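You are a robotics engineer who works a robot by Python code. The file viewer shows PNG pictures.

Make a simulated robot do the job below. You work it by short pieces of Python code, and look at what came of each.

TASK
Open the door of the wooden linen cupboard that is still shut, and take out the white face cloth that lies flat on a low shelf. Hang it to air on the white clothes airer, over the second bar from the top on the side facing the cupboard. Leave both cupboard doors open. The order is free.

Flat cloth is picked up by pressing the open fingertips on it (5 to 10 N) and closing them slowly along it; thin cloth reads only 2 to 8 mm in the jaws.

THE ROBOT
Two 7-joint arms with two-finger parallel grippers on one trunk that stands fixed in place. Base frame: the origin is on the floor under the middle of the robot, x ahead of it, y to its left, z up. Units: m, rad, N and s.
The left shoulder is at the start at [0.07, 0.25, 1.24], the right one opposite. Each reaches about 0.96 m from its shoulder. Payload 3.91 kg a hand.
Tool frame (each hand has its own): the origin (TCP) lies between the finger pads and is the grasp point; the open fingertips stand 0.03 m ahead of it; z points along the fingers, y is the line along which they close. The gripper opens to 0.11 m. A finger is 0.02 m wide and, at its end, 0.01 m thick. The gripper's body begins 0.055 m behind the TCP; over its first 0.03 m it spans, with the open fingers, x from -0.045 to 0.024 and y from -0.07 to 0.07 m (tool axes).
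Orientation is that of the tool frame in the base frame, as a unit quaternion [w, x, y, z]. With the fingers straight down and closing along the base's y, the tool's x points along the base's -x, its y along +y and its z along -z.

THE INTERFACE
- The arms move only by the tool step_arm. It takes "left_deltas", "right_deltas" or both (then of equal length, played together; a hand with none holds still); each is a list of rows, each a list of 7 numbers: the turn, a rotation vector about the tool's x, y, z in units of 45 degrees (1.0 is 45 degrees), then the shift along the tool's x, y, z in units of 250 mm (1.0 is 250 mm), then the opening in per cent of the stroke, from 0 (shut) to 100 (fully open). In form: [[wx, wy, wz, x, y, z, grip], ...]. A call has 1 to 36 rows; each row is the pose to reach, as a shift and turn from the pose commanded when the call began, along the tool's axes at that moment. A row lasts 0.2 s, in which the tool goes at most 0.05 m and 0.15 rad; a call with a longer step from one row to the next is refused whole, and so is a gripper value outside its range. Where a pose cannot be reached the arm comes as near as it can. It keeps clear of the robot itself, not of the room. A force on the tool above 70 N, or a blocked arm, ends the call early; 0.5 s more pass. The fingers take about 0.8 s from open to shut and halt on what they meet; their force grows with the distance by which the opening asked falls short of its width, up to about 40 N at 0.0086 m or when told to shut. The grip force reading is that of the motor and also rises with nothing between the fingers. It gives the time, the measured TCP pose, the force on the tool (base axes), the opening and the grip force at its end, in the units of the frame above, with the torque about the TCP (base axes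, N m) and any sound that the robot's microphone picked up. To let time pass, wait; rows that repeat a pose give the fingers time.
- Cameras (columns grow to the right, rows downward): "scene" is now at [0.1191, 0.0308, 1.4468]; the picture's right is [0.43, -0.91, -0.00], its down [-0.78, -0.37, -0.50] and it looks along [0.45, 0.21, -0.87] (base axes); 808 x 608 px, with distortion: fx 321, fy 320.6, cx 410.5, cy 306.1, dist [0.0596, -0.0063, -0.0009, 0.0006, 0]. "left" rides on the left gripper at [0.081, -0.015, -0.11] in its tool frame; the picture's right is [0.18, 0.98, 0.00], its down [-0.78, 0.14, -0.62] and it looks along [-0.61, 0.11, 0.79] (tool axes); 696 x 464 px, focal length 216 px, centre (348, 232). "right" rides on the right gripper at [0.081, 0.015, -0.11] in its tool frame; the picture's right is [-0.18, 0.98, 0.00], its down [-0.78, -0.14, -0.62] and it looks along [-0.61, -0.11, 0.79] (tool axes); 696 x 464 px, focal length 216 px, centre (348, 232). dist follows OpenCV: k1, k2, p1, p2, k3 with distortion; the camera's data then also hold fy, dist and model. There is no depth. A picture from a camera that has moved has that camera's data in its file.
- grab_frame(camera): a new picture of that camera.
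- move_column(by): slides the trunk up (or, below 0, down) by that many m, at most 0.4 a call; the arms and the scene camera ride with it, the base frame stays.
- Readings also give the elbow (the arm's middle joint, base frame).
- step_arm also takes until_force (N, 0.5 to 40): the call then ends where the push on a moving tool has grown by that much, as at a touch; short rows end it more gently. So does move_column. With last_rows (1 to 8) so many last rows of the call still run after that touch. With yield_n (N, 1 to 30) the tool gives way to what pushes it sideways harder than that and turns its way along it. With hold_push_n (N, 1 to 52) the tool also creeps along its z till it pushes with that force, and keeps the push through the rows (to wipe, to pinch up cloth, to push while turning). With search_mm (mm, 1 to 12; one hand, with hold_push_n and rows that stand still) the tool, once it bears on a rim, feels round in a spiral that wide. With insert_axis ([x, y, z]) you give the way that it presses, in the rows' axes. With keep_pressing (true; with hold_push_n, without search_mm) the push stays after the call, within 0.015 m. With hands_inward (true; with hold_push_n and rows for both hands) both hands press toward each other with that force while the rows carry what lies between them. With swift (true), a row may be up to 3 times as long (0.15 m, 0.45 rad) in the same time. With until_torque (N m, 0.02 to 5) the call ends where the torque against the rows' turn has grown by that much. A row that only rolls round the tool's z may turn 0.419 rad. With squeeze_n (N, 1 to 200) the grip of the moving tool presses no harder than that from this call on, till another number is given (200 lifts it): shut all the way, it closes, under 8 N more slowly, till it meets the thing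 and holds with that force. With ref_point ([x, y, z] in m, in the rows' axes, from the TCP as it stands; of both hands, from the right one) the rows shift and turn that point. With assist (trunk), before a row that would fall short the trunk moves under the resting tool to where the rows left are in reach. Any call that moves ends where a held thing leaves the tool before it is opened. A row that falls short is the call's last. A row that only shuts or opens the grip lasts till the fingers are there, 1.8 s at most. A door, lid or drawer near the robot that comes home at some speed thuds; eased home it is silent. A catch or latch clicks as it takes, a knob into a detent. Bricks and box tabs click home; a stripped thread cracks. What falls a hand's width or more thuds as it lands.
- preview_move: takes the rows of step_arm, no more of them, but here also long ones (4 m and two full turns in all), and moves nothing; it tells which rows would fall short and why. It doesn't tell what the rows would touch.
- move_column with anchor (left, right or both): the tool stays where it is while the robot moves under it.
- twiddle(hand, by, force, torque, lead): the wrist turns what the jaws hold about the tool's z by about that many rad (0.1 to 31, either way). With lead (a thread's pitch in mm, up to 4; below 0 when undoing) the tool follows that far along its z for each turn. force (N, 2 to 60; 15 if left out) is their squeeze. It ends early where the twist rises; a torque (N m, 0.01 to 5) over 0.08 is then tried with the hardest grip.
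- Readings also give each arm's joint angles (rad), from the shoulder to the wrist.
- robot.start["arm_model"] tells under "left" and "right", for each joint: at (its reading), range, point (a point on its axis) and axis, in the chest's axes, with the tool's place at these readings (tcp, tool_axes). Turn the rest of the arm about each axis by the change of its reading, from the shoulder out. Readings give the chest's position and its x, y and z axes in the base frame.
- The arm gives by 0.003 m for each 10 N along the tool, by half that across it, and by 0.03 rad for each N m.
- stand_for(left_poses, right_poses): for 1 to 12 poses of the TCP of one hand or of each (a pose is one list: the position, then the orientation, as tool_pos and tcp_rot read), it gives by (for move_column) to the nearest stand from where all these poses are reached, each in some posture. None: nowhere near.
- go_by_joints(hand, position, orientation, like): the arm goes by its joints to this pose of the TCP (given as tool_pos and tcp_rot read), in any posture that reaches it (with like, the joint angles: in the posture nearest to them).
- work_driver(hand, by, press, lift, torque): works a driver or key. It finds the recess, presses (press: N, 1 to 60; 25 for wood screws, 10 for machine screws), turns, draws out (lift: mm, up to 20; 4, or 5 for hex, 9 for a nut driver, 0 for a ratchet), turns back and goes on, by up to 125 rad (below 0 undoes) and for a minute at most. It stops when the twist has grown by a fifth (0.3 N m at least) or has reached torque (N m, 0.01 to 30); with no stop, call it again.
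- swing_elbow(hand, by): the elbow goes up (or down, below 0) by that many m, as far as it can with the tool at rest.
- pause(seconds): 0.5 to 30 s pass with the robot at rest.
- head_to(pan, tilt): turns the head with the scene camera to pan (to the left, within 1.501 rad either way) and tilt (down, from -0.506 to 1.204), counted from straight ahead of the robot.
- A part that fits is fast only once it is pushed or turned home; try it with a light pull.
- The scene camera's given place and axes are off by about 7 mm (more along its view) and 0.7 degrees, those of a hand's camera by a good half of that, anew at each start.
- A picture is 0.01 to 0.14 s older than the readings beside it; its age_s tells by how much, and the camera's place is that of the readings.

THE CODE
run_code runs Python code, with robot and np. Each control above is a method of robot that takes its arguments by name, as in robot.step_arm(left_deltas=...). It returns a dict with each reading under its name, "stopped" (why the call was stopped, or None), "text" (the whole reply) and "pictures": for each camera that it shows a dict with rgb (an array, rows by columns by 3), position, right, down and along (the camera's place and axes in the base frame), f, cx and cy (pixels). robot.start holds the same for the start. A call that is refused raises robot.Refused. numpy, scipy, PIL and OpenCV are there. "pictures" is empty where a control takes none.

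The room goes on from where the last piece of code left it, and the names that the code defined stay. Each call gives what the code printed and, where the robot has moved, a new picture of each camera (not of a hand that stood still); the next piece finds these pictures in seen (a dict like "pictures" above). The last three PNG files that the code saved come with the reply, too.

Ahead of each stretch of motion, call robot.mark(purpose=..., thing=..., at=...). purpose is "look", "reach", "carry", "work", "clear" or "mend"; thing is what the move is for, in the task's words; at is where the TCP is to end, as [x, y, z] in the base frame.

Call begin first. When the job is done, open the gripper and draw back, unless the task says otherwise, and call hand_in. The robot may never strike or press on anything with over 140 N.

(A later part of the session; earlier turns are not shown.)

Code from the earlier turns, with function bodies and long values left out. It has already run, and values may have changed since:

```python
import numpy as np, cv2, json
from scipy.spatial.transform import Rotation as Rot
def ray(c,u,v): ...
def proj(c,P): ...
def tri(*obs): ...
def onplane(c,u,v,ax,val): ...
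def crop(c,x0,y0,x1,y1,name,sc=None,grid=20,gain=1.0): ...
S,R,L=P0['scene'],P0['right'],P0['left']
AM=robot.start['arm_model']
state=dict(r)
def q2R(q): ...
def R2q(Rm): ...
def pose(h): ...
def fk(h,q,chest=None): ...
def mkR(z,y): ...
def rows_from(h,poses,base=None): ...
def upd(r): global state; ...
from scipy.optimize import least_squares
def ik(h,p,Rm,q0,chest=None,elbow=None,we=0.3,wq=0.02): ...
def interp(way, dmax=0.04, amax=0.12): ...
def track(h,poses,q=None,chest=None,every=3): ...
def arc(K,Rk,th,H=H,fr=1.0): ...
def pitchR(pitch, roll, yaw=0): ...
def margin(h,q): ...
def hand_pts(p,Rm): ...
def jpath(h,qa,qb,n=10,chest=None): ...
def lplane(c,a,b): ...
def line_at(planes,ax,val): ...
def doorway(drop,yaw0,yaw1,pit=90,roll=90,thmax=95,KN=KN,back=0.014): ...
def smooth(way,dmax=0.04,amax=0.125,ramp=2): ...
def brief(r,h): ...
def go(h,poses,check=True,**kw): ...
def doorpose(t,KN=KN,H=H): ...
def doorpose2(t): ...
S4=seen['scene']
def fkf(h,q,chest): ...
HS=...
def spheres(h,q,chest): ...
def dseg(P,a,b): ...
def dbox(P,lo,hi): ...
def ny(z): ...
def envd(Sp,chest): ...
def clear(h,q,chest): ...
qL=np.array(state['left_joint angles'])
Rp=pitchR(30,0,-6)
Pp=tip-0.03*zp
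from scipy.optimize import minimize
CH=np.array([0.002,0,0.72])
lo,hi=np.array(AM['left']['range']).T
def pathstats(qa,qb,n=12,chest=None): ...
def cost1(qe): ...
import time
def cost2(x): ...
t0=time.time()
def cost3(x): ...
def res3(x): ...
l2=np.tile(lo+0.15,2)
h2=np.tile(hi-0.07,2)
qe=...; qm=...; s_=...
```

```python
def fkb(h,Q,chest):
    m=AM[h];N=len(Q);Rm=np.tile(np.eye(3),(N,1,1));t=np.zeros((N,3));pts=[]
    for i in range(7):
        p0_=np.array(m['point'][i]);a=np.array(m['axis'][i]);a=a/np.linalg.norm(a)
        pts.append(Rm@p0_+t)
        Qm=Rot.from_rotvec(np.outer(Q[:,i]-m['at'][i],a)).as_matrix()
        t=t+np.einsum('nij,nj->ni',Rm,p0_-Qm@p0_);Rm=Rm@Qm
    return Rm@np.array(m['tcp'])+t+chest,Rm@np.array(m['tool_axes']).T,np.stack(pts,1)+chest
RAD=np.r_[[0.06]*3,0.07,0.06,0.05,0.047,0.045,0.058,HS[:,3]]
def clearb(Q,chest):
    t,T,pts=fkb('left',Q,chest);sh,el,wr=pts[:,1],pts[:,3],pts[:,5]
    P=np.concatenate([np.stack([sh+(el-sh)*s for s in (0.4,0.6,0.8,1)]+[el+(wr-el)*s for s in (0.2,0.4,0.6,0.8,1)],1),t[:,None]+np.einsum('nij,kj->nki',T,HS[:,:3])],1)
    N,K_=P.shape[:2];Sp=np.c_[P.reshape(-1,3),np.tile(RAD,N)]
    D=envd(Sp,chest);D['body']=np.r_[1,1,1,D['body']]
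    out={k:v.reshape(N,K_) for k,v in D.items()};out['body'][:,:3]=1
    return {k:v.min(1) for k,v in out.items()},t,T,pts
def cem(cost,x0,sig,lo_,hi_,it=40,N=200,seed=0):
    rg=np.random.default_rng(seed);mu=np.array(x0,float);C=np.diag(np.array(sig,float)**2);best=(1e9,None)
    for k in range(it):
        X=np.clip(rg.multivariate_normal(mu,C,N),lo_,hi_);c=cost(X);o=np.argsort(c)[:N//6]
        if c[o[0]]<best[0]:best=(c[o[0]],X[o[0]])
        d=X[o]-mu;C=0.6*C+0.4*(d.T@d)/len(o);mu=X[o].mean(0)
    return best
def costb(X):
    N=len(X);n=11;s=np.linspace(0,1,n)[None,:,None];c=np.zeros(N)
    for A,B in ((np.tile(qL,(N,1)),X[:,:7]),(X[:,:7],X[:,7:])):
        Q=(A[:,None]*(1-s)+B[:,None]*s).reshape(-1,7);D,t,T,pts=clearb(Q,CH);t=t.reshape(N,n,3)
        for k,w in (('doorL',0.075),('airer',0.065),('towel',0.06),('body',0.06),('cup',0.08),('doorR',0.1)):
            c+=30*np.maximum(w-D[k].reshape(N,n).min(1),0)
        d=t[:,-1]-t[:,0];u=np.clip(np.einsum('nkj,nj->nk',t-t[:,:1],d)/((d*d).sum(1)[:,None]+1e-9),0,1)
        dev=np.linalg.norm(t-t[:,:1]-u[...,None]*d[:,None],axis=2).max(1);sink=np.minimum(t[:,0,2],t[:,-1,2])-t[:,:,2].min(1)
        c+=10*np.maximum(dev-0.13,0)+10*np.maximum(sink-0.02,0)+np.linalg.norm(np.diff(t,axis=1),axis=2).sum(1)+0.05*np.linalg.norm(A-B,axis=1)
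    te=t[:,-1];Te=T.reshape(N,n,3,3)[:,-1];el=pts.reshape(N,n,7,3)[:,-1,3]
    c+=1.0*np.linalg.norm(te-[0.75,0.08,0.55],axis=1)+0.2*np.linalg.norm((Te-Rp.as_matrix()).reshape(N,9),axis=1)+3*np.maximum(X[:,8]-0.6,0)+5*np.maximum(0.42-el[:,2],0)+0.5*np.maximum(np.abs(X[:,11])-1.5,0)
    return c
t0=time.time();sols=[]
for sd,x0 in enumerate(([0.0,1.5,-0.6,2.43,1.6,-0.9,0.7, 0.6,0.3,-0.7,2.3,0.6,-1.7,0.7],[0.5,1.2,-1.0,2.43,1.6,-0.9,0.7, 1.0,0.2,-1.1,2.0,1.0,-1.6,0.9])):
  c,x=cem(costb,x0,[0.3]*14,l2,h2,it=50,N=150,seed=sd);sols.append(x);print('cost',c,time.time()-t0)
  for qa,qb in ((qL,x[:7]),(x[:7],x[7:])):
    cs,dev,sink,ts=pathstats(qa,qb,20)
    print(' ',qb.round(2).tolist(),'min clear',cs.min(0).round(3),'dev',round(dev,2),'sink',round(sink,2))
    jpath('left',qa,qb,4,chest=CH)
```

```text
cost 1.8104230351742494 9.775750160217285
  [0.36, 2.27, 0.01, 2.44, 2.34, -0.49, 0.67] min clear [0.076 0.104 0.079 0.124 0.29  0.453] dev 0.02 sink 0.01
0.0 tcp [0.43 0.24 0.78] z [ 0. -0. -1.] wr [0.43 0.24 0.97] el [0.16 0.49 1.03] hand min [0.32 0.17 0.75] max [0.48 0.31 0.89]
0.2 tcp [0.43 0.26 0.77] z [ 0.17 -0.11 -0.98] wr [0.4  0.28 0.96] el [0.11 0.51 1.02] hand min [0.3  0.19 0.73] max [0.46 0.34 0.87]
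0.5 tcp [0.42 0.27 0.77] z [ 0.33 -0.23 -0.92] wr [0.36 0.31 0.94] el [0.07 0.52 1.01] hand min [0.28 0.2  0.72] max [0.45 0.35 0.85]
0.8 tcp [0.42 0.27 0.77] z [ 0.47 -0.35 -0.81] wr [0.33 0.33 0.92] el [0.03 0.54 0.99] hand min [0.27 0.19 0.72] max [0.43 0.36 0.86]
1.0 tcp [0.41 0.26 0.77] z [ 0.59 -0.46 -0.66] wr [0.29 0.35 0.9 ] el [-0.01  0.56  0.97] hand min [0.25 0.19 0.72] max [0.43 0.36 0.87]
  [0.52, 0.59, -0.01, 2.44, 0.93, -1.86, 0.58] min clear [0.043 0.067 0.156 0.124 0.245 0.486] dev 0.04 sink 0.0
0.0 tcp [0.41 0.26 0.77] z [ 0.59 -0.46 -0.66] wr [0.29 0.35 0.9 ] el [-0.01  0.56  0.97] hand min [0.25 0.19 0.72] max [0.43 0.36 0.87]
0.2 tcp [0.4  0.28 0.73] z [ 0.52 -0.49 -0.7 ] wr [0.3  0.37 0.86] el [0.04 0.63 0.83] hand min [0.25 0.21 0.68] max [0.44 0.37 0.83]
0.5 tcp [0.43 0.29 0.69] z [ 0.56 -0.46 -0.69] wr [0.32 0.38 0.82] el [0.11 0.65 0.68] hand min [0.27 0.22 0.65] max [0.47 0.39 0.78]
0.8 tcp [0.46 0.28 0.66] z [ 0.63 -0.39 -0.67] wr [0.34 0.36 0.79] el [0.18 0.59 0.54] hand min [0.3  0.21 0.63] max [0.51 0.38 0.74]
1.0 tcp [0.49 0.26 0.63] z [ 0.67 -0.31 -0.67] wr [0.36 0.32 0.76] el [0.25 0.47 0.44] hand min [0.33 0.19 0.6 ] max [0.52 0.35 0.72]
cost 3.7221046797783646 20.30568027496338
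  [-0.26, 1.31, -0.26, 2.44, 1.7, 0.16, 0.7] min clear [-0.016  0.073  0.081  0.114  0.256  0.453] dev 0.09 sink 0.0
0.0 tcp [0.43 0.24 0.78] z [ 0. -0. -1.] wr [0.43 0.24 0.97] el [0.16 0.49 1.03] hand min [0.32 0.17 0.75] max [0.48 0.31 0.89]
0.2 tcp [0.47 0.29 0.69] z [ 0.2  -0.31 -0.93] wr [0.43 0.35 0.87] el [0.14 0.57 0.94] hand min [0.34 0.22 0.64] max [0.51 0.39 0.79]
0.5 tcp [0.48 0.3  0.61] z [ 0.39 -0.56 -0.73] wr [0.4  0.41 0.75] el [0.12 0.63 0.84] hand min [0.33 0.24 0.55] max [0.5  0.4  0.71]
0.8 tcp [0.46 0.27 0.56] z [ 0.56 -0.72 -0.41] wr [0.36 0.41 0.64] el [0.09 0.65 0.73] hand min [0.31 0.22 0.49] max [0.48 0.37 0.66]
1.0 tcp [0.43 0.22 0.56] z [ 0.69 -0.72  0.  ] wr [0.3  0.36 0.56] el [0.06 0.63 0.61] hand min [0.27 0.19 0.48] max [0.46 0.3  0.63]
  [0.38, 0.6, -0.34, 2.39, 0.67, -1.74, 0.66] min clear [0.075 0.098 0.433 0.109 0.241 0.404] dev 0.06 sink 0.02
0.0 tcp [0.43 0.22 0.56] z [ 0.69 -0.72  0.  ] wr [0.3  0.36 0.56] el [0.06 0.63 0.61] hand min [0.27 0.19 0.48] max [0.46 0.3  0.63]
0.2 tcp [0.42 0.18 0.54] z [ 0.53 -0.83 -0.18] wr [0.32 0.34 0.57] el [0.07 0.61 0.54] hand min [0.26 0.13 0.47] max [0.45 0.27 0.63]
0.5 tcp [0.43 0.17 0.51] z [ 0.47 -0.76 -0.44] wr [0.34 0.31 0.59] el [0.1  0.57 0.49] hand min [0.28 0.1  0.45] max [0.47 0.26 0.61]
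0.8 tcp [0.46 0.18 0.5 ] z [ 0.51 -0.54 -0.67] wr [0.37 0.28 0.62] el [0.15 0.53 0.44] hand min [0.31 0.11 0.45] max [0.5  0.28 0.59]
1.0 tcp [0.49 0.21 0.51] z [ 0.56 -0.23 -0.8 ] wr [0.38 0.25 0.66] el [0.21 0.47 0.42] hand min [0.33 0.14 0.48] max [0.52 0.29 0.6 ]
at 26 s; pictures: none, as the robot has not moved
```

```python
def wrist_for(q4,Rt,w0):
    f=lambda w:np.r_[(fkf('left',np.r_[q4,w],CH)[1]-Rt.as_matrix()).ravel(),0.02*(w-w0)]
    return np.r_[q4,least_squares(f,w0,bounds=(lo[4:]+0.15,hi[4:]-0.15)).x]
for B4,E4 in (([-0.1,2.35,-0.5,2.44],[0.2,0.5,-0.8,2.4]),([0.2,2.35,-0.7,2.44],[0.3,0.5,-1.0,2.4]),([0.3,2.35,-0.3,2.44],[0.0,0.5,-0.9,2.4])):
    qb=wrist_for(B4,pitchR(25,0,-25),np.array([2.0,-0.6,0.7])); qe=wrist_for(E4,pitchR(45,0,-25),np.array([0.8,-1.5,0.7]))
    for qa_,qb_ in ((qL,qb),(qb,qe)):
        cs,dev,sink,ts=pathstats(qa_,qb_,20)
        print(' ',qb_.round(2).tolist(),'min clear',cs.min(0).round(3),cs[:,0].argmin(),'dev',round(dev,2),'sink',round(sink,2))
        jpath('left',qa_,qb_,3,chest=CH)
    print()
```

```text
[-0.1, 2.35, -0.5, 2.44, 1.48, -0.21, 0.44] min clear [-0.037  0.103  0.077  0.164  0.261  0.453] 17 dev 0.07 sink 0.0
0.0 tcp [0.43 0.24 0.78] z [ 0. -0. -1.] wr [0.43 0.24 0.97] el [0.16 0.49 1.03] hand min [0.32 0.17 0.75] max [0.48 0.31 0.89]
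0.3 tcp [0.47 0.33 0.68] z [ 0.19  0.04 -0.98] wr [0.43 0.32 0.86] el [0.15 0.51 1.02] hand min [0.33 0.26 0.65] max [0.5  0.4  0.77]
0.7 tcp [0.44 0.39 0.59] z [ 0.32  0.   -0.95] wr [0.38 0.39 0.77] el [0.13 0.52 1.01] hand min [0.3  0.31 0.56] max [0.48 0.47 0.67]
1.0 tcp [0.38 0.4  0.52] z [ 0.38 -0.18 -0.91] wr [0.31 0.43 0.7 ] el [0.11 0.54 0.99] hand min [0.23 0.33 0.5 ] max [0.42 0.5  0.6 ]
  [0.2, 0.5, -0.8, 2.4, 0.11, -1.45, 0.58] min clear [-0.033  0.07   0.083  0.077  0.284  0.311] 0 dev 0.1 sink 0.05
0.0 tcp [0.38 0.4  0.52] z [ 0.38 -0.18 -0.91] wr [0.31 0.43 0.7 ] el [0.11 0.54 0.99] hand min [0.23 0.33 0.5 ] max [0.42 0.5  0.6 ]
0.3 tcp [0.36 0.36 0.42] z [ 0.35 -0.27 -0.9 ] wr [0.3  0.41 0.59] el [0.08 0.65 0.78] hand min [0.22 0.29 0.39] max [0.41 0.47 0.5 ]
0.7 tcp [0.39 0.23 0.36] z [ 0.46 -0.31 -0.83] wr [0.3  0.29 0.52] el [0.1  0.6  0.54] hand min [0.24 0.17 0.34] max [0.44 0.35 0.44]
1.0 tcp [0.43 0.08 0.41] z [ 0.64 -0.3  -0.71] wr [0.31 0.14 0.54] el [0.15 0.43 0.37] hand min [0.27 0.01 0.39] max [0.47 0.18 0.48]

  [0.2, 2.35, -0.7, 2.44, 1.98, -0.34, -0.14] min clear [-0.049  0.103  0.079  0.164  0.274  0.453] 15 dev 0.05 sink 0.0
0.0 tcp [0.43 0.24 0.78] z [ 0. -0. -1.] wr [0.43 0.24 0.97] el [0.16 0.49 1.03] hand min [0.32 0.17 0.75] max [0.48 0.31 0.89]
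0.3 tcp [0.44 0.34 0.7 ] z [ 0.13 -0.03 -0.99] wr [0.42 0.34 0.88] el [0.12 0.51 1.02] hand min [0.31 0.26 0.67] max [0.49 0.41 0.79]
0.7 tcp [0.41 0.41 0.62] z [ 0.25 -0.08 -0.96] wr [0.36 0.42 0.8 ] el [0.07 0.53 1.01] hand min [0.27 0.33 0.59] max [0.45 0.48 0.7 ]
1.0 tcp [0.35 0.43 0.56] z [ 0.38 -0.18 -0.91] wr [0.28 0.47 0.73] el [0.03 0.54 0.99] hand min [0.2  0.36 0.53] max [0.4  0.53 0.63]
  [0.3, 0.5, -1.0, 2.4, 0.03, -1.49, 0.74] min clear [-0.023  0.066  0.122  0.064  0.306  0.281] 0 dev 0.13 sink 0.06
0.0 tcp [0.35 0.43 0.56] z [ 0.38 -0.18 -0.91] wr [0.28 0.47 0.73] el [0.03 0.54 0.99] hand min [0.2  0.36 0.53] max [0.4  0.53 0.63]
0.3 tcp [0.33 0.35 0.42] z [ 0.19 -0.31 -0.93] wr [0.3  0.41 0.6 ] el [0.07 0.65 0.77] hand min [0.2  0.29 0.38] max [0.4  0.48 0.5 ]
0.7 tcp [0.36 0.22 0.35] z [ 0.32 -0.31 -0.9 ] wr [0.3  0.28 0.52] el [0.13 0.6  0.54] hand min [0.23 0.16 0.32] max [0.42 0.35 0.42]
1.0 tcp [0.41 0.05 0.4 ] z [ 0.64 -0.3  -0.71] wr [0.29 0.11 0.54] el [0.18 0.43 0.38] hand min [ 0.25 -0.02  0.38] max [0.45 0.15 0.48]

  [0.3, 2.35, -0.3, 2.44, 2.14, -0.66, 0.06] min clear [0.001 0.111 0.08  0.164 0.288 0.453] 20 dev 0.02 sink 0.0
0.0 tcp [0.43 0.24 0.78] z [ 0. -0. -1.] wr [0.43 0.24 0.97] el [0.16 0.49 1.03] hand min [0.32 0.17 0.75] max [0.48 0.31 0.89]
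0.3 tcp [0.43 0.3  0.74] z [ 0.14 -0.03 -0.99] wr [0.4  0.31 0.93] el [0.1  0.51 1.03] hand min [0.3  0.23 0.71] max [0.47 0.38 0.83]
0.7 tcp [0.41 0.35 0.7 ] z [ 0.26 -0.08 -0.96] wr [0.36 0.36 0.88] el [0.05 0.52 1.01] hand min [0.27 0.27 0.67] max [0.45 0.43 0.77]
1.0 tcp [0.38 0.37 0.66] z [ 0.38 -0.18 -0.91] wr [0.31 0.4  0.83] el [0.   0.54 0.99] hand min [0.23 0.3  0.63] max [0.42 0.46 0.73]
  [0.0, 0.5, -0.9, 2.4, -0.13, -1.34, 0.62] min clear [-0.012  0.066  0.14   0.034  0.325  0.298] 3 dev 0.14 sink 0.02
0.0 tcp [0.38 0.37 0.66] z [ 0.38 -0.18 -0.91] wr [0.31 0.4  0.83] el [0.   0.54 0.99] hand min [0.23 0.3  0.63] max [0.42 0.46 0.73]
0.3 tcp [0.38 0.36 0.49] z [ 0.29 -0.23 -0.93] wr [0.33 0.4  0.66] el [0.07 0.65 0.78] hand min [0.24 0.29 0.46] max [0.44 0.48 0.56]
0.7 tcp [0.38 0.24 0.35] z [ 0.39 -0.28 -0.88] wr [0.3  0.29 0.52] el [0.1  0.6  0.54] hand min [0.24 0.18 0.33] max [0.43 0.36 0.43]
1.0 tcp [0.37 0.06 0.36] z [ 0.64 -0.3  -0.71] wr [0.24 0.12 0.49] el [0.08 0.43 0.36] hand min [ 0.21 -0.    0.33] max [0.41 0.17 0.43]
at 26 s; pictures: none, as the robot has not moved
```

```python
CH=np.array([0.002,0,0.74])
def trackc(poses,q,chest,every=3):
    mn={}
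    for i,(p,Rm,g) in enumerate(poses):
        q,e,a,pts=ik('left',np.array(p),Rm,q,chest); c=clear('left',q,chest)[0]
        for k in c: mn[k]=min(mn.get(k,9),c[k])
        if i%every==0 or i==len(poses)-1: print(i,np.round(p,2),q.round(2),'el',pts[3].round(2),'wr',pts[5].round(2),round(e,3),round(a,2))
    print(mn); return q
for B4,E4 in (([-0.1,2.3,0.35,2.46],[0.15,0.3,-0.3,2.46]),([0.0,2.2,0.35,2.47],[0.25,0.2,-0.35,2.47])):
    qb=wrist_for(B4,pitchR(40,0,-25),np.array([2.3,-0.8,0.7])); qe=wrist_for(E4,pitchR(65,0,-20),np.array([0.3,-1.5,0.5]))
    for qa_,qb_ in ((qL,qb),(qb,qe)):
        cs,dev,sink,ts=pathstats(qa_,qb_,20)
        print(' ',qb_.round(2).tolist(),'min clear',cs.min(0).round(3),cs[:,0].argmin(),'dev',round(dev,2),'sink',round(sink,2))
        jpath('left',qa_,qb_,4,chest=CH)
    t,T,_=fkf('left',qe,CH)
    trackc(smooth([(t,Rot.from_matrix(T),100),([0.72,0.08,0.55],pitchR(45,0,-8),60),(Pp+[-0.02,0,0.04],Rp,50)]),qe,CH)
    print()
```

```text
[-0.1, 2.3, 0.35, 2.46, 1.64, -0.58, 0.87] min clear [0.08  0.096 0.063 0.151 0.266 0.453] 0 dev 0.03 sink 0.0
0.0 tcp [0.43 0.24 0.8 ] z [ 0. -0. -1.] wr [0.43 0.24 0.99] el [0.16 0.49 1.05] hand min [0.32 0.17 0.77] max [0.48 0.31 0.91]
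0.2 tcp [0.45 0.26 0.77] z [ 0.2   0.   -0.98] wr [0.41 0.26 0.96] el [0.15 0.5  1.04] hand min [0.32 0.19 0.74] max [0.48 0.33 0.86]
0.5 tcp [0.46 0.26 0.75] z [ 0.37 -0.04 -0.93] wr [0.39 0.27 0.93] el [0.14 0.52 1.03] hand min [0.31 0.19 0.72] max [0.49 0.34 0.82]
0.8 tcp [0.46 0.25 0.73] z [ 0.5  -0.13 -0.85] wr [0.36 0.28 0.9 ] el [0.12 0.53 1.02] hand min [0.3  0.18 0.71] max [0.49 0.33 0.81]
1.0 tcp [0.44 0.23 0.72] z [ 0.58 -0.27 -0.77] wr [0.33 0.28 0.87] el [0.11 0.54 1.01] hand min [0.29 0.16 0.7 ] max [0.49 0.33 0.8 ]
  [0.15, 0.3, -0.3, 2.46, 0.21, -1.35, 0.22] min clear [0.023 0.065 0.067 0.101 0.224 0.378] 8 dev 0.12 sink 0.01
0.0 tcp [0.44 0.23 0.72] z [ 0.58 -0.27 -0.77] wr [0.33 0.28 0.87] el [0.11 0.54 1.01] hand min [0.29 0.16 0.7 ] max [0.49 0.33 0.8 ]
0.2 tcp [0.47 0.3  0.68] z [ 0.69 -0.29 -0.66] wr [0.33 0.36 0.81] el [0.09 0.64 0.84] hand min [0.31 0.24 0.66] max [0.51 0.41 0.76]
0.5 tcp [0.48 0.32 0.61] z [ 0.77 -0.3  -0.56] wr [0.34 0.37 0.72] el [0.09 0.64 0.64] hand min [0.33 0.25 0.58] max [0.53 0.41 0.69]
0.8 tcp [0.5  0.26 0.56] z [ 0.82 -0.3  -0.49] wr [0.34 0.31 0.65] el [0.11 0.53 0.46] hand min [0.35 0.19 0.51] max [0.55 0.35 0.63]
1.0 tcp [0.5  0.15 0.56] z [ 0.85 -0.31 -0.42] wr [0.34 0.21 0.64] el [0.14 0.36 0.36] hand min [0.35 0.08 0.5 ] max [0.55 0.24 0.62]
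0 [0.52 0.15 0.56] [ 0.19  0.28 -0.32  2.43  0.19 -1.38  0.23] el [0.16 0.35 0.36] wr [0.35 0.2  0.64] 0.0 0.0
3 [0.61 0.11 0.56] [ 0.44  0.12 -0.4   2.13  0.07 -1.53  0.28] el [0.26 0.29 0.39] wr [0.46 0.14 0.66] 0.0 0.0
6 [0.72 0.08 0.55] [ 0.7   0.   -0.4   1.69  0.06 -1.57  0.3 ] el [0.34 0.24 0.45] wr [0.58 0.1  0.68] 0.0 0.0
9 [0.83 0.07 0.52] [ 0.97 -0.09 -0.36  1.1   0.11 -1.46  0.27] el [0.41 0.21 0.53] wr [0.72 0.08 0.68] 0.0 0.0
11 [0.86 0.06 0.51] [ 1.09 -0.13 -0.34  0.81  0.13 -1.37  0.24] el [0.43 0.19 0.58] wr [0.77 0.07 0.67] 0.0 0.0
{'doorL': 0.141, 'doorR': 0.272, 'airer': 0.296, 'towel': 0.531, 'cup': 0.023, 'body': 0.105, 'floor': 0.295}

  [0.0, 2.2, 0.35, 2.47, 1.75, -0.7, 0.75] min clear [0.08  0.081 0.063 0.145 0.283 0.453] 0 dev 0.03 sink 0.0
0.0 tcp [0.43 0.24 0.8 ] z [ 0. -0. -1.] wr [0.43 0.24 0.99] el [0.16 0.49 1.05] hand min [0.32 0.17 0.77] max [0.48 0.31 0.91]
0.2 tcp [0.44 0.26 0.78] z [ 0.18 -0.01 -0.98] wr [0.4  0.26 0.96] el [0.14 0.51 1.04] hand min [0.31 0.19 0.75] max [0.48 0.33 0.86]
0.5 tcp [0.44 0.27 0.76] z [ 0.35 -0.06 -0.94] wr [0.38 0.28 0.94] el [0.12 0.53 1.02] hand min [0.3  0.2  0.73] max [0.47 0.34 0.83]
0.8 tcp [0.44 0.26 0.75] z [ 0.49 -0.15 -0.86] wr [0.35 0.29 0.91] el [0.1  0.55 1.  ] hand min [0.28 0.19 0.72] max [0.47 0.34 0.82]
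1.0 tcp [0.43 0.24 0.74] z [ 0.58 -0.27 -0.77] wr [0.32 0.29 0.89] el [0.09 0.57 0.98] hand min [0.27 0.18 0.72] max [0.47 0.35 0.82]
  [0.25, 0.2, -0.35, 2.47, 0.16, -1.49, 0.21] min clear [0.027 0.062 0.089 0.094 0.224 0.352] 8 dev 0.13 sink 0.02
0.0 tcp [0.43 0.24 0.74] z [ 0.58 -0.27 -0.77] wr [0.32 0.29 0.89] el [0.09 0.57 0.98] hand min [0.27 0.18 0.72] max [0.47 0.35 0.82]
0.2 tcp [0.46 0.31 0.69] z [ 0.69 -0.3  -0.66] wr [0.32 0.37 0.82] el [0.08 0.65 0.8 ] hand min [0.3  0.24 0.67] max [0.5  0.41 0.77]
0.5 tcp [0.48 0.31 0.62] z [ 0.77 -0.3  -0.57] wr [0.34 0.36 0.73] el [0.11 0.62 0.6 ] hand min [0.33 0.24 0.59] max [0.53 0.41 0.7 ]
0.8 tcp [0.5  0.24 0.58] z [ 0.82 -0.3  -0.49] wr [0.35 0.29 0.67] el [0.14 0.5  0.44] hand min [0.35 0.17 0.53] max [0.55 0.33 0.65]
1.0 tcp [0.51 0.13 0.59] z [ 0.85 -0.31 -0.42] wr [0.34 0.18 0.67] el [0.18 0.32 0.36] hand min [0.35 0.06 0.54] max [0.55 0.21 0.65]
0 [0.52 0.12 0.59] [ 0.28  0.18 -0.36  2.43  0.14 -1.51  0.22] el [0.2  0.32 0.37] wr [0.36 0.18 0.67] 0.0 0.0
3 [0.61 0.1  0.57] [ 0.48  0.07 -0.39  2.12  0.05 -1.58  0.26] el [0.27 0.27 0.4 ] wr [0.46 0.13 0.68] 0.0 0.0
6 [0.72 0.08 0.55] [ 0.69 -0.02 -0.38  1.68  0.05 -1.57  0.28] el [0.34 0.24 0.45] wr [0.59 0.1  0.68] 0.0 0.0
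9 [0.83 0.07 0.52] [ 0.96 -0.1  -0.34  1.1   0.09 -1.46  0.26] el [0.4  0.2  0.53] wr [0.72 0.08 0.68] 0.0 0.0
11 [0.86 0.06 0.51] [ 1.09 -0.13 -0.32  0.81  0.12 -1.38  0.23] el [0.43 0.19 0.57] wr [0.77 0.07 0.67] 0.0 0.0
{'doorL': 0.149, 'doorR': 0.273, 'airer': 0.334, 'towel': 0.532, 'cup': 0.024, 'body': 0.096, 'floor': 0.297}
at 26 s; pictures: none, as the robot has not moved
```

```python
def costc(X):
    N=len(X);n=13;s=np.linspace(0,1,n)[None,:,None];c=np.zeros(N)
    for A,B in ((np.tile(qL,(N,1)),X[:,:7]),(X[:,:7],X[:,7:])):
        Q=(A[:,None]*(1-s)+B[:,None]*s).reshape(-1,7);D,t,T,pts=clearb(Q,CH);t=t.reshape(N,n,3)
        for k,w in (('doorL',0.07),('airer',0.06),('towel',0.05),('body',0.06),('cup',0.08),('doorR',0.1)):
            c+=60*np.maximum(w-D[k].reshape(N,n).min(1),0)
        d=t[:,-1]-t[:,0];u=np.clip(np.einsum('nkj,nj->nk',t-t[:,:1],d)/((d*d).sum(1)[:,None]+1e-9),0,1)
        dev=np.linalg.norm(t-t[:,:1]-u[...,None]*d[:,None],axis=2).max(1);sink=np.minimum(t[:,0,2],t[:,-1,2])-t[:,:,2].min(1)
        c+=10*np.maximum(dev-0.13,0)+10*np.maximum(sink-0.02,0)+np.linalg.norm(np.diff(t,axis=1),axis=2).sum(1)+0.05*np.linalg.norm(A-B,axis=1)
    te=t[:,-1];Te=T.reshape(N,n,3,3)[:,-1];el=pts.reshape(N,n,7,3)[:,-1,3]
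    c+=1.0*np.linalg.norm(te-[0.75,0.08,0.55],axis=1)+0.15*np.linalg.norm((Te-Rp.as_matrix()).reshape(N,9),axis=1)+3*np.maximum(X[:,8]-0.45,0)+0.5*np.maximum(np.abs(X[:,11])-1.2,0)
    return c
h3=h2.copy();h3[3]=h3[10]=2.47
qb=wrist_for([0.0,2.25,0.4,2.47],pitchR(50,0,-55),np.array([2.3,-0.8,0.7])); qe=wrist_for([0.1,0.4,-0.25,2.47],pitchR(50,0,-50),np.array([0.3,-1.5,0.5]))
c,x=cem(costc,np.r_[qb,qe],[0.12]*14,l2,h3,it=60,N=150)
qb,qe=x[:7],x[7:]
for qa_,qb_ in ((qL,qb),(qb,qe)):
    cs,dev,sink,ts=pathstats(qa_,qb_,20)
    print(' ',qb_.round(2).tolist(),'min clear',cs.min(0).round(3),cs[:,0].argmin(),'dev',round(dev,2),'sink',round(sink,2))
    jpath('left',qa_,qb_,5,chest=CH)
t,T,_=fkf('left',qe,CH)
trackc(smooth([(t,Rot.from_matrix(T),100),([0.72,0.08,0.55],pitchR(40,0,-8),60),(Pp+[-0.02,0,0.04],Rp,50)]),qe,CH)
```

```text
[0.4, 2.08, -0.0, 2.47, 2.25, -0.49, 0.69] min clear [0.07  0.076 0.064 0.123 0.29  0.453] 14 dev 0.03 sink 0.01
0.0 tcp [0.43 0.24 0.8 ] z [ 0. -0. -1.] wr [0.43 0.24 0.99] el [0.16 0.49 1.05] hand min [0.32 0.17 0.77] max [0.48 0.31 0.91]
0.2 tcp [0.43 0.26 0.79] z [ 0.15 -0.11 -0.98] wr [0.4  0.28 0.98] el [0.12 0.52 1.04] hand min [0.3  0.19 0.76] max [0.47 0.34 0.89]
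0.4 tcp [0.43 0.27 0.79] z [ 0.29 -0.23 -0.93] wr [0.37 0.31 0.97] el [0.08 0.54 1.02] hand min [0.29 0.2  0.75] max [0.45 0.35 0.87]
0.6 tcp [0.42 0.27 0.79] z [ 0.42 -0.35 -0.84] wr [0.34 0.34 0.95] el [0.05 0.56 0.99] hand min [0.27 0.2  0.74] max [0.44 0.36 0.88]
0.8 tcp [0.41 0.26 0.79] z [ 0.52 -0.47 -0.72] wr [0.31 0.35 0.93] el [0.03 0.58 0.96] hand min [0.26 0.19 0.74] max [0.44 0.36 0.89]
1.0 tcp [0.4  0.25 0.79] z [ 0.59 -0.58 -0.56] wr [0.29 0.36 0.9 ] el [0.01 0.6  0.93] hand min [0.24 0.18 0.74] max [0.43 0.34 0.89]
  [0.47, 0.37, -0.13, 2.47, 0.58, -1.85, 0.48] min clear [0.051 0.061 0.165 0.123 0.242 0.435] 11 dev 0.04 sink 0.0
0.0 tcp [0.4  0.25 0.79] z [ 0.59 -0.58 -0.56] wr [0.29 0.36 0.9 ] el [0.01 0.6  0.93] hand min [0.24 0.18 0.74] max [0.43 0.34 0.89]
0.2 tcp [0.41 0.26 0.75] z [ 0.54 -0.59 -0.6 ] wr [0.3  0.37 0.86] el [0.06 0.64 0.81] hand min [0.25 0.19 0.7 ] max [0.45 0.36 0.84]
0.4 tcp [0.43 0.26 0.71] z [ 0.57 -0.55 -0.61] wr [0.32 0.37 0.82] el [0.12 0.64 0.69] hand min [0.28 0.19 0.67] max [0.48 0.37 0.79]
0.6 tcp [0.46 0.26 0.67] z [ 0.65 -0.47 -0.59] wr [0.34 0.35 0.78] el [0.17 0.6  0.57] hand min [0.31 0.19 0.64] max [0.51 0.36 0.75]
0.8 tcp [0.49 0.24 0.65] z [ 0.72 -0.37 -0.58] wr [0.35 0.31 0.76] el [0.22 0.51 0.48] hand min [0.33 0.17 0.62] max [0.54 0.33 0.73]
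1.0 tcp [0.5  0.21 0.63] z [ 0.74 -0.28 -0.61] wr [0.36 0.26 0.75] el [0.26 0.39 0.42] hand min [0.34 0.14 0.6 ] max [0.54 0.29 0.71]
0 [0.51 0.2  0.63] [ 0.49  0.36 -0.17  2.45  0.54 -1.85  0.49] el [0.26 0.39 0.42] wr [0.37 0.25 0.75] 0.0 0.0
3 [0.59 0.14 0.6 ] [ 0.61  0.27 -0.41  2.19  0.32 -1.79  0.49] el [0.3  0.35 0.43] wr [0.45 0.17 0.73] 0.0 0.0
6 [0.68 0.09 0.56] [ 0.75  0.15 -0.53  1.81  0.24 -1.69  0.47] el [0.35 0.3  0.46] wr [0.56 0.11 0.7 ] 0.0 0.0
9 [0.79 0.07 0.53] [ 0.93  0.04 -0.54  1.31  0.25 -1.52  0.4 ] el [0.4  0.26 0.51] wr [0.68 0.08 0.68] 0.0 0.0
12 [0.86 0.06 0.51] [ 1.12 -0.06 -0.52  0.81  0.29 -1.36  0.32] el [0.43 0.22 0.58] wr [0.77 0.07 0.67] 0.0 0.0
{'doorL': 0.064, 'doorR': 0.271, 'airer': 0.271, 'towel': 0.464, 'cup': 0.024, 'body': 0.169, 'floor': 0.349}
at 26 s; pictures: none, as the robot has not moved
```

```python
def goj(q):
    t,T,_=fk('left',q)
    r=upd(robot.go_by_joints(hand='left',position=t.tolist(),orientation=R2q(T),like=[float(v) for v in q])); brief(r,'left'); print('wanted',np.round(q,3)); return r
robot.mark(purpose="reach",thing="white face cloth",at=fkf('left',qe,CH)[0].tolist())
r=upd(robot.move_column(by=-0.098))
r=goj(qb)
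```

```text
stopped None t 30.6
  tool_pos [0.3993, 0.2453, 0.7959]
  tcp_rot [0.342, 0.02, 0.883, -0.322]
  force [-0.3, 0.1, -0.6]
  wrist_torque [-0.03, -0.03, 0.01]
  grip_width 0.1099
  finger_force 0.0
  joint angles [0.421, 2.054, 0.017, 2.477, 2.204, -0.52, 0.74]
  elbow [0.0124, 0.6062, 0.9159]
  chest position [0.0012, -0.0014, 0.7394]
wanted [ 0.405  2.079 -0.     2.47   2.246 -0.489  0.687]
at 31 s; pictures: scene, right, left
```

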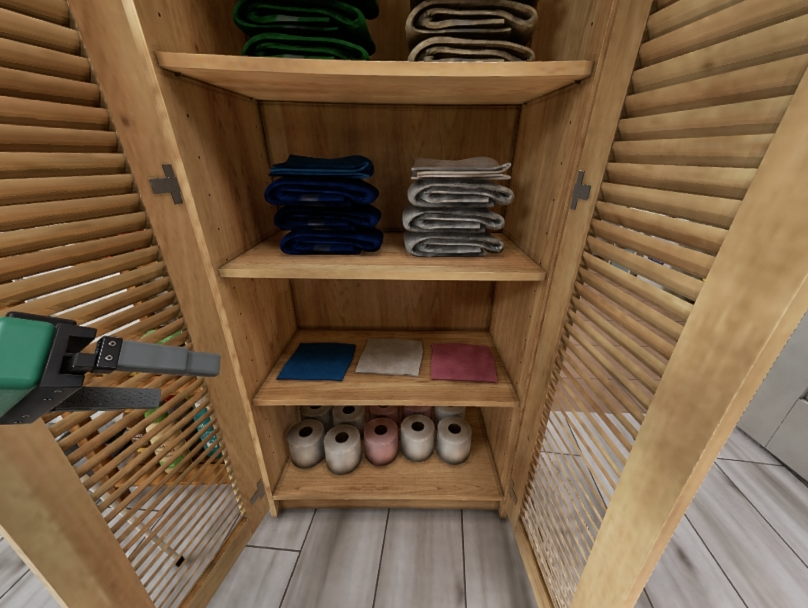

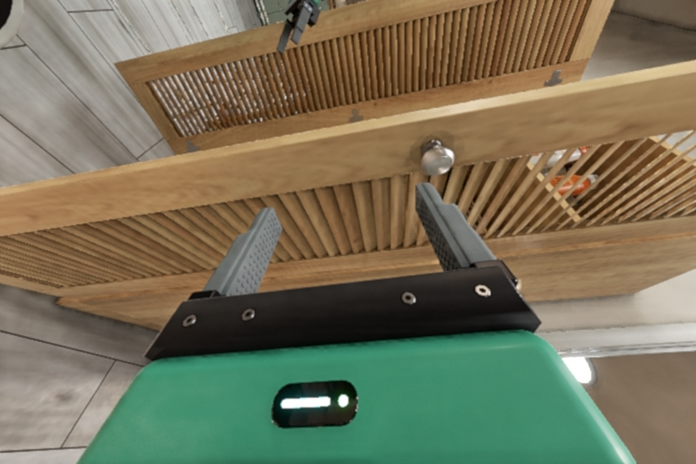

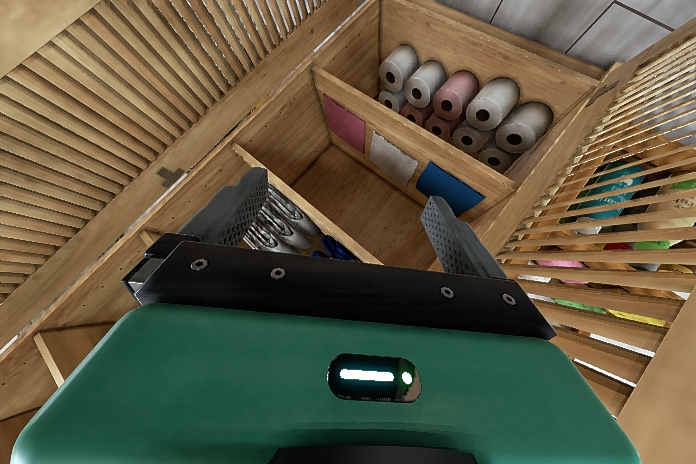

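```python
S5,L5=seen['scene'],seen['left']
qe2=np.array([0.42,0.30,-0.2,2.46,0.50,-1.82,0.48])
cs,dev,sink,ts=pathstats(np.array(state['left_joint angles']),qe2,20); print(cs.min(0),dev,sink)
assert cs.min()>0.045
r=goj(qe2)
```

```text
[0.0499744  0.06180093 0.16985896 0.11923151 0.24986337 0.40107582] 0.05180639507907573 0.0
stopped None t 33.5
  tool_pos [0.4978, 0.1741, 0.6071]
  tcp_rot [0.411, 0.069, 0.897, -0.144]
  force [-1.0, -0.1, -0.4]
  wrist_torque [0.05, -0.02, 0.02]
  grip_width 0.1099
  finger_force 0.0
  joint angles [1.052, 1.023, -1.052, 2.473, 0.723, -1.276, 1.234]
  elbow [0.2693, 0.5841, 0.6362]
  chest position [0.0022, -0.0004, 0.7391]
wanted [ 0.42  0.3  -0.2   2.46  0.5  -1.82  0.48]
at 33 s; pictures: scene, left
```

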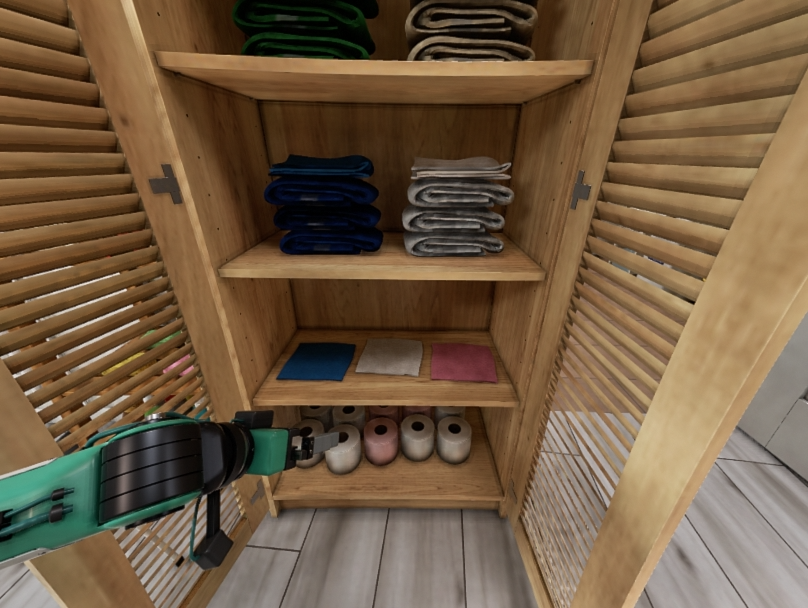

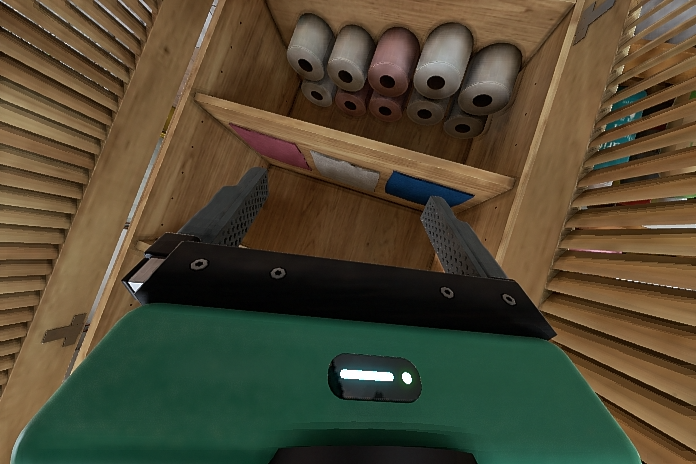

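```python
S6,L6=seen['scene'],seen['left']
a=cv2.cvtColor(S5['rgb'],cv2.COLOR_RGB2GRAY).astype(np.float32);b=cv2.cvtColor(S6['rgb'],cv2.COLOR_RGB2GRAY).astype(np.float32)
print('door shift px',cv2.phaseCorrelate(a[0:300,0:130],b[0:300,0:130]),cv2.phaseCorrelate(a[570:608,60:200],b[570:608,60:200]),'cupboard',cv2.phaseCorrelate(a[50:300,250:550],b[50:300,250:550]))
q=np.array(state['left_joint angles']);print(clear('left',q,CH)[0])
p1,R1=pose('left')
t,T,pts=fk('left',q); sh,el,wr=pts[1],pts[3],pts[5]; ax=(wr-sh)/np.linalg.norm(wr-sh)
for ang in (-10,-20,-30,-40,-50,-60):
    e=sh+Rot.from_rotvec(ax*np.radians(ang)).apply(el-sh)
    q,_,_,pts=ik('left',t,T,q,elbow=e,we=3,wq=0.005); print(ang,q.round(2),pts[3].round(2),clear('left',q,CH)[0])
print('straight on from here:')
trackc(smooth([(p1,R1,100),([0.55,0.08,0.58],pitchR(45,0,-20),80),([0.72,0.06,0.55],pitchR(40,0,-10),60),(Pp+[-0.02,0,0.04],Rp,50)]),np.array(state['left_joint angles']),CH,every=2)
```

```text
door shift px ((0.24855980003626144, -0.021564711693713434), 0.9583168239828981) ((-0.2181210943281826, 0.05595145110239841), 0.9566595334145758) cupboard ((-0.09333490027003677, -0.24075826207916862), 0.9478719017537435)
{'doorL': 0.025, 'doorR': 0.4, 'airer': 0.158, 'towel': 0.41, 'cup': 0.267, 'body': 0.153, 'floor': 0.569}
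-10 [ 0.83  0.93 -0.79  2.47  0.71 -1.39  1.1 ] [0.26 0.56 0.58] {'doorL': 0.032, 'doorR': 0.4, 'airer': 0.163, 'towel': 0.444, 'cup': 0.267, 'body': 0.153, 'floor': 0.511}
-20 [ 0.67  0.8  -0.6   2.47  0.69 -1.5   0.97] [0.26 0.53 0.53] {'doorL': 0.034, 'doorR': 0.4, 'airer': 0.193, 'towel': 0.469, 'cup': 0.267, 'body': 0.153, 'floor': 0.458}
-30 [ 0.56  0.67 -0.45  2.47  0.65 -1.6   0.84] [0.25 0.49 0.48] {'doorL': 0.043, 'doorR': 0.4, 'airer': 0.201, 'towel': 0.491, 'cup': 0.267, 'body': 0.153, 'floor': 0.411}
-40 [ 0.49  0.52 -0.34  2.47  0.6  -1.7   0.7 ] [0.25 0.44 0.44] {'doorL': 0.056, 'doorR': 0.4, 'airer': 0.225, 'towel': 0.491, 'cup': 0.267, 'body': 0.153, 'floor': 0.371}
-50 [ 0.44  0.37 -0.24  2.47  0.53 -1.79  0.56] [0.24 0.39 0.41] {'doorL': 0.08, 'doorR': 0.4, 'airer': 0.267, 'towel': 0.491, 'cup': 0.267, 'body': 0.153, 'floor': 0.34}
-60 [ 0.4   0.21 -0.16  2.47  0.45 -1.87  0.4 ] [0.24 0.33 0.39] {'doorL': 0.119, 'doorR': 0.4, 'airer': 0.32, 'towel': 0.491, 'cup': 0.267, 'body': 0.13, 'floor': 0.319}
straight on from here:
0 [0.5  0.16 0.6 ] [ 1.07  0.97 -1.08  2.45  0.71 -1.31  1.21] el [0.28 0.57 0.63] wr [0.37 0.22 0.72] 0.0 0.0
2 [0.53 0.1  0.59] [ 1.15  0.75 -1.18  2.33  0.68 -1.44  1.12] el [0.35 0.51 0.62] wr [0.4  0.15 0.72] 0.0 0.0
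4 [0.59 0.07 0.57] [ 1.19  0.6  -1.23  2.08  0.69 -1.45  1.04] el [0.39 0.46 0.62] wr [0.47 0.11 0.71] 0.0 0.0
6 [0.67 0.06 0.56] [ 1.22  0.5  -1.23  1.81  0.7  -1.4   0.99] el [0.41 0.42 0.62] wr [0.55 0.09 0.7 ] 0.0 0.0
8 [0.75 0.06 0.54] [ 1.25  0.39 -1.23  1.5   0.74 -1.32  0.9 ] el [0.43 0.38 0.63] wr [0.63 0.08 0.69] 0.0 0.0
10 [0.82 0.06 0.52] [ 1.29  0.23 -1.22  1.1   0.83 -1.24  0.72] el [0.45 0.32 0.64] wr [0.72 0.07 0.68] 0.0 0.0
12 [0.86 0.06 0.51] [ 1.33  0.12 -1.2   0.81  0.89 -1.19  0.57] el [0.46 0.28 0.65] wr [0.77 0.07 0.67] 0.0 0.0
{'doorL': -0.07, 'doorR': 0.266, 'airer': 0.167, 'towel': 0.416, 'cup': 0.023, 'body': 0.157, 'floor': 0.478}
at 33 s; pictures: none, as the robot has not moved
```

```python
r=upd(robot.swing_elbow(hand='left',by=-0.25)); brief(r,'left'); print(clear('left',np.array(state['left_joint angles']),CH)[0])
```

```text
stopped None t 35.8
  tool_pos [0.4979, 0.175, 0.6069]
  tcp_rot [0.411, 0.07, 0.898, -0.145]
  force [0.0, -0.5, -0.9]
  wrist_torque [0.01, 0.01, -0.01]
  grip_width 0.1099
  finger_force 0.1
  joint angles [0.407, 0.227, -0.162, 2.471, 0.461, -1.866, 0.41]
  elbow [0.24, 0.3363, 0.3912]
  chest position [0.0012, -0.0017, 0.7393]
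{'doorL': 0.115, 'doorR': 0.401, 'airer': 0.315, 'towel': 0.489, 'cup': 0.267, 'body': 0.133, 'floor': 0.321}
at 36 s; pictures: scene
```

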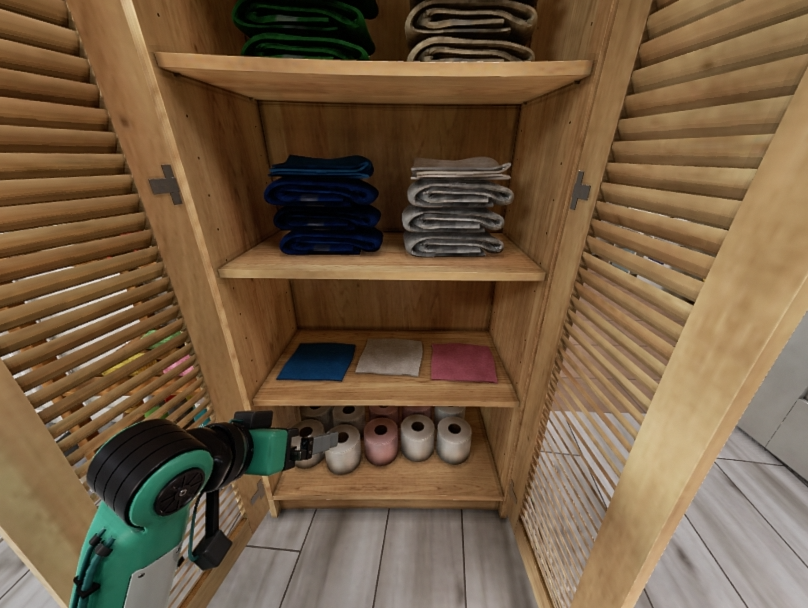

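```python
crop(L6,290,135,400,205,'a.png',sc=10,grid=10,gain=1.3)
crop(L5,355,115,435,195,'b.png',sc=10,grid=10,gain=1.3)
crop(S6,340,325,440,415,'c.png',sc=10,grid=10,gain=1.3)
```

```text
at 36 s; pictures: a.png, b.png, c.png
```

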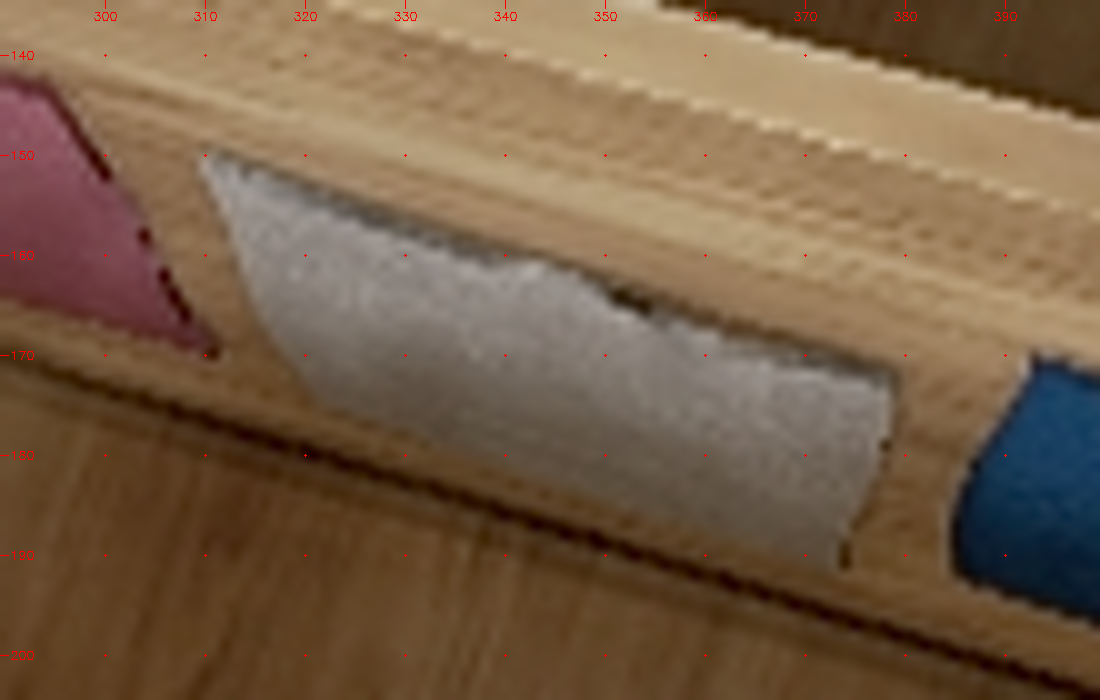

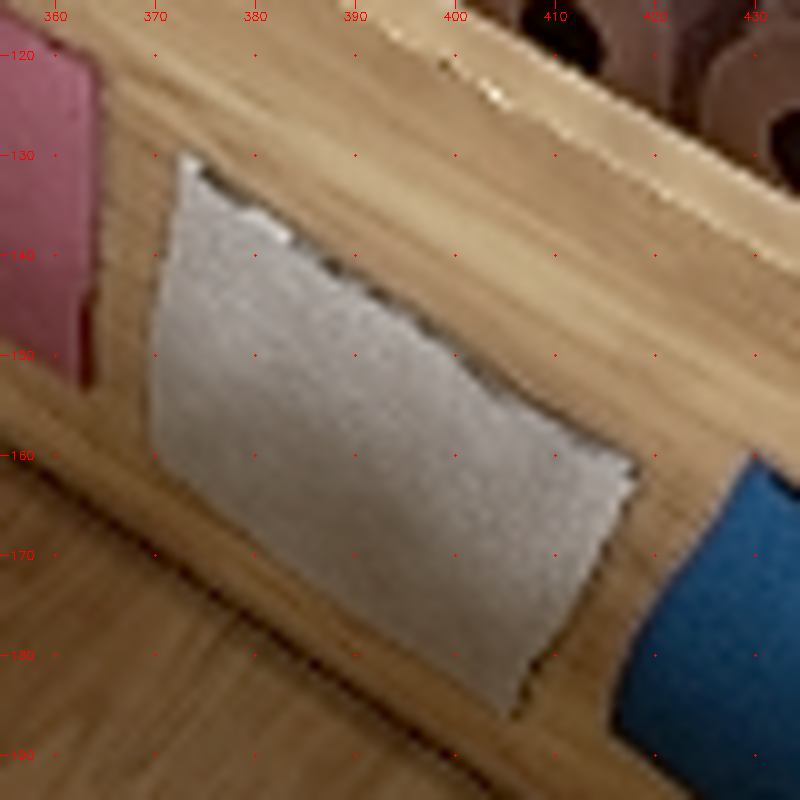

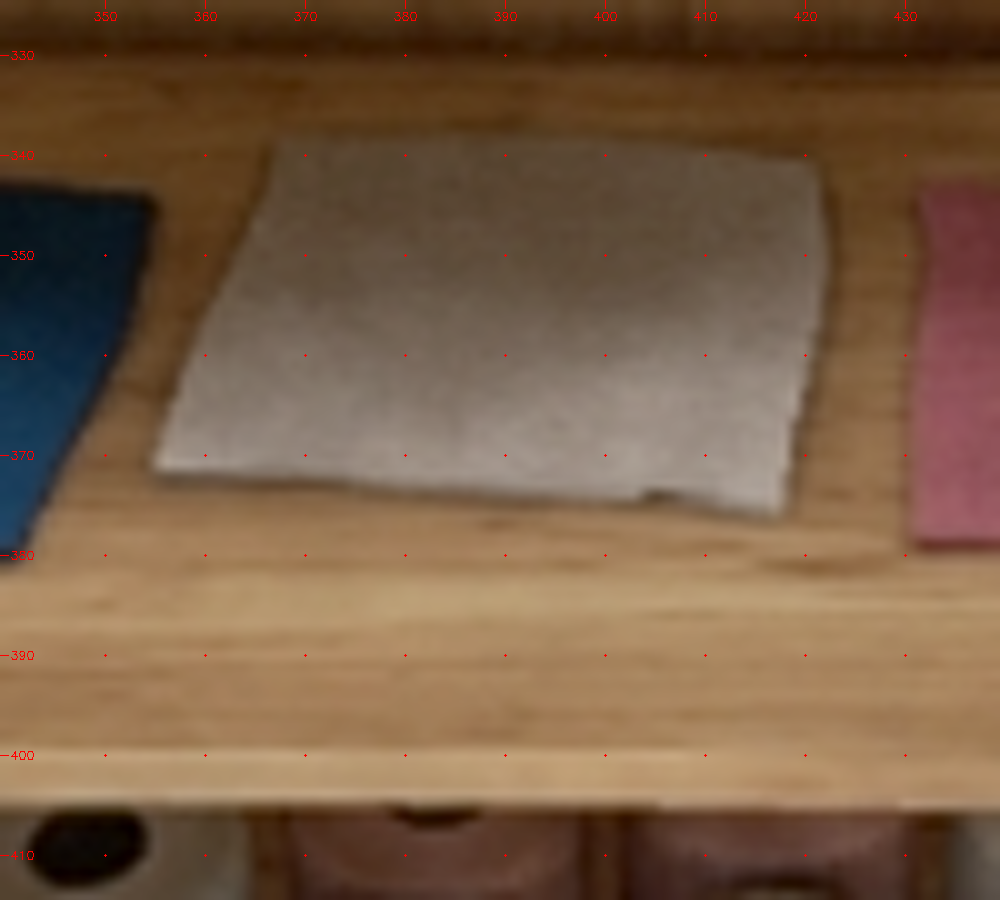

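```python
print('FL',tri((L6,378.7,172.5),(L5,418.2,161),(S6,354.7,371.5),(L,311.5,188)))
print('FR',tri((L6,309.3,149.8),(L5,372.6,129.3),(S6,418,375.5),(S4,417.5,402.3)))
print('BL',tri((L6,373.7,191.5),(L5,405.7,186.3),(S6,367,338.3),(S4,368,362.3)))
print('BR',tri((L6,321,174.5),(L5,370,161),(S6,421.5,341),(S4,420.5,365.5)))
print('FL hand only',tri((L6,378.7,172.5),(L5,418.2,161),(L,311.5,188)))
for uv in ((400,399.5),(400,405),(400,271),(400,279)): print(uv,onplane(S6,*uv,0,0.765))
print('shelf edge L6',onplane(L6,350,143.5,0,0.765),onplane(L6,356,135,0,0.765))
```

```text
FL (array([0.8565, 0.1436, 0.4435]), [[-0.6, 3.0], [-0.2, 2.5], [2.5, 4.9], [0.6, 0.2]])
FR (array([ 0.8441, -0.0265,  0.4459]), [[0.7, 4.7], [0.7, 3.8], [1.9, 2.9], [2.0, 3.9]])
BL (array([1.0411, 0.1335, 0.442 ]), [[0.6, 3.3], [0.8, 3.0], [1.9, 2.3], [2.4, 2.7]])
BR (array([ 1.0208, -0.0413,  0.4453]), [[1.1, 3.5], [0.6, 1.7], [1.4, 2.0], [2.0, 2.3]])
FL hand only (array([0.8598, 0.1403, 0.4349]), [[-0.8, -0.3], [0.4, 0.5], [0.1, -0.1]])
(400, 399.5) [0.765  0.0246 0.4446]
(400, 405) [0.765  0.0248 0.427 ]
(400, 271) [0.765  0.0196 0.7795]
(400, 279) [0.765  0.0198 0.7623]
shelf edge L6 [0.765  0.0799 0.4306] [0.765  0.0854 0.4109]
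at 36 s; pictures: none, as the robot has not moved
```

```python
Rp=pitchR(30,0,-4); zp=Rp.apply([0,0,1])
tip=np.array([0.883,0.055,0.442]); Pp=tip-0.03*zp
p1,R1=pose('left')
robot.mark(purpose="reach",thing="white face cloth",at=Pp.round(3).tolist())
r=go('left',smooth([(p1,R1,100),([0.68,0.085,0.565],pitchR(40,0,-10),70)]))
print(clear('left',np.array(state['left_joint angles']),CH)[0])
```

```text
stopped None t 38.0
  tool_pos [0.6816, 0.0848, 0.5657]
  tcp_rot [0.339, 0.082, 0.937, -0.029]
  force [0.1, 0.1, 0.5]
  wrist_torque [0.01, 0.01, 0.01]
  grip_width 0.0769
  finger_force 0.1
  joint angles [0.74, 0.093, -0.471, 1.798, 0.208, -1.745, 0.379]
  elbow [0.3512, 0.2785, 0.4573]
  left joints allow a turn about the tool's z of [4.712, -1.222]
  chest position [0.0017, -0.0021, 0.7393]
{'doorL': 0.115, 'doorR': 0.298, 'airer': 0.388, 'towel': 0.546, 'cup': 0.117, 'body': 0.166, 'floor': 0.389}
at 38 s; pictures: scene, left
```

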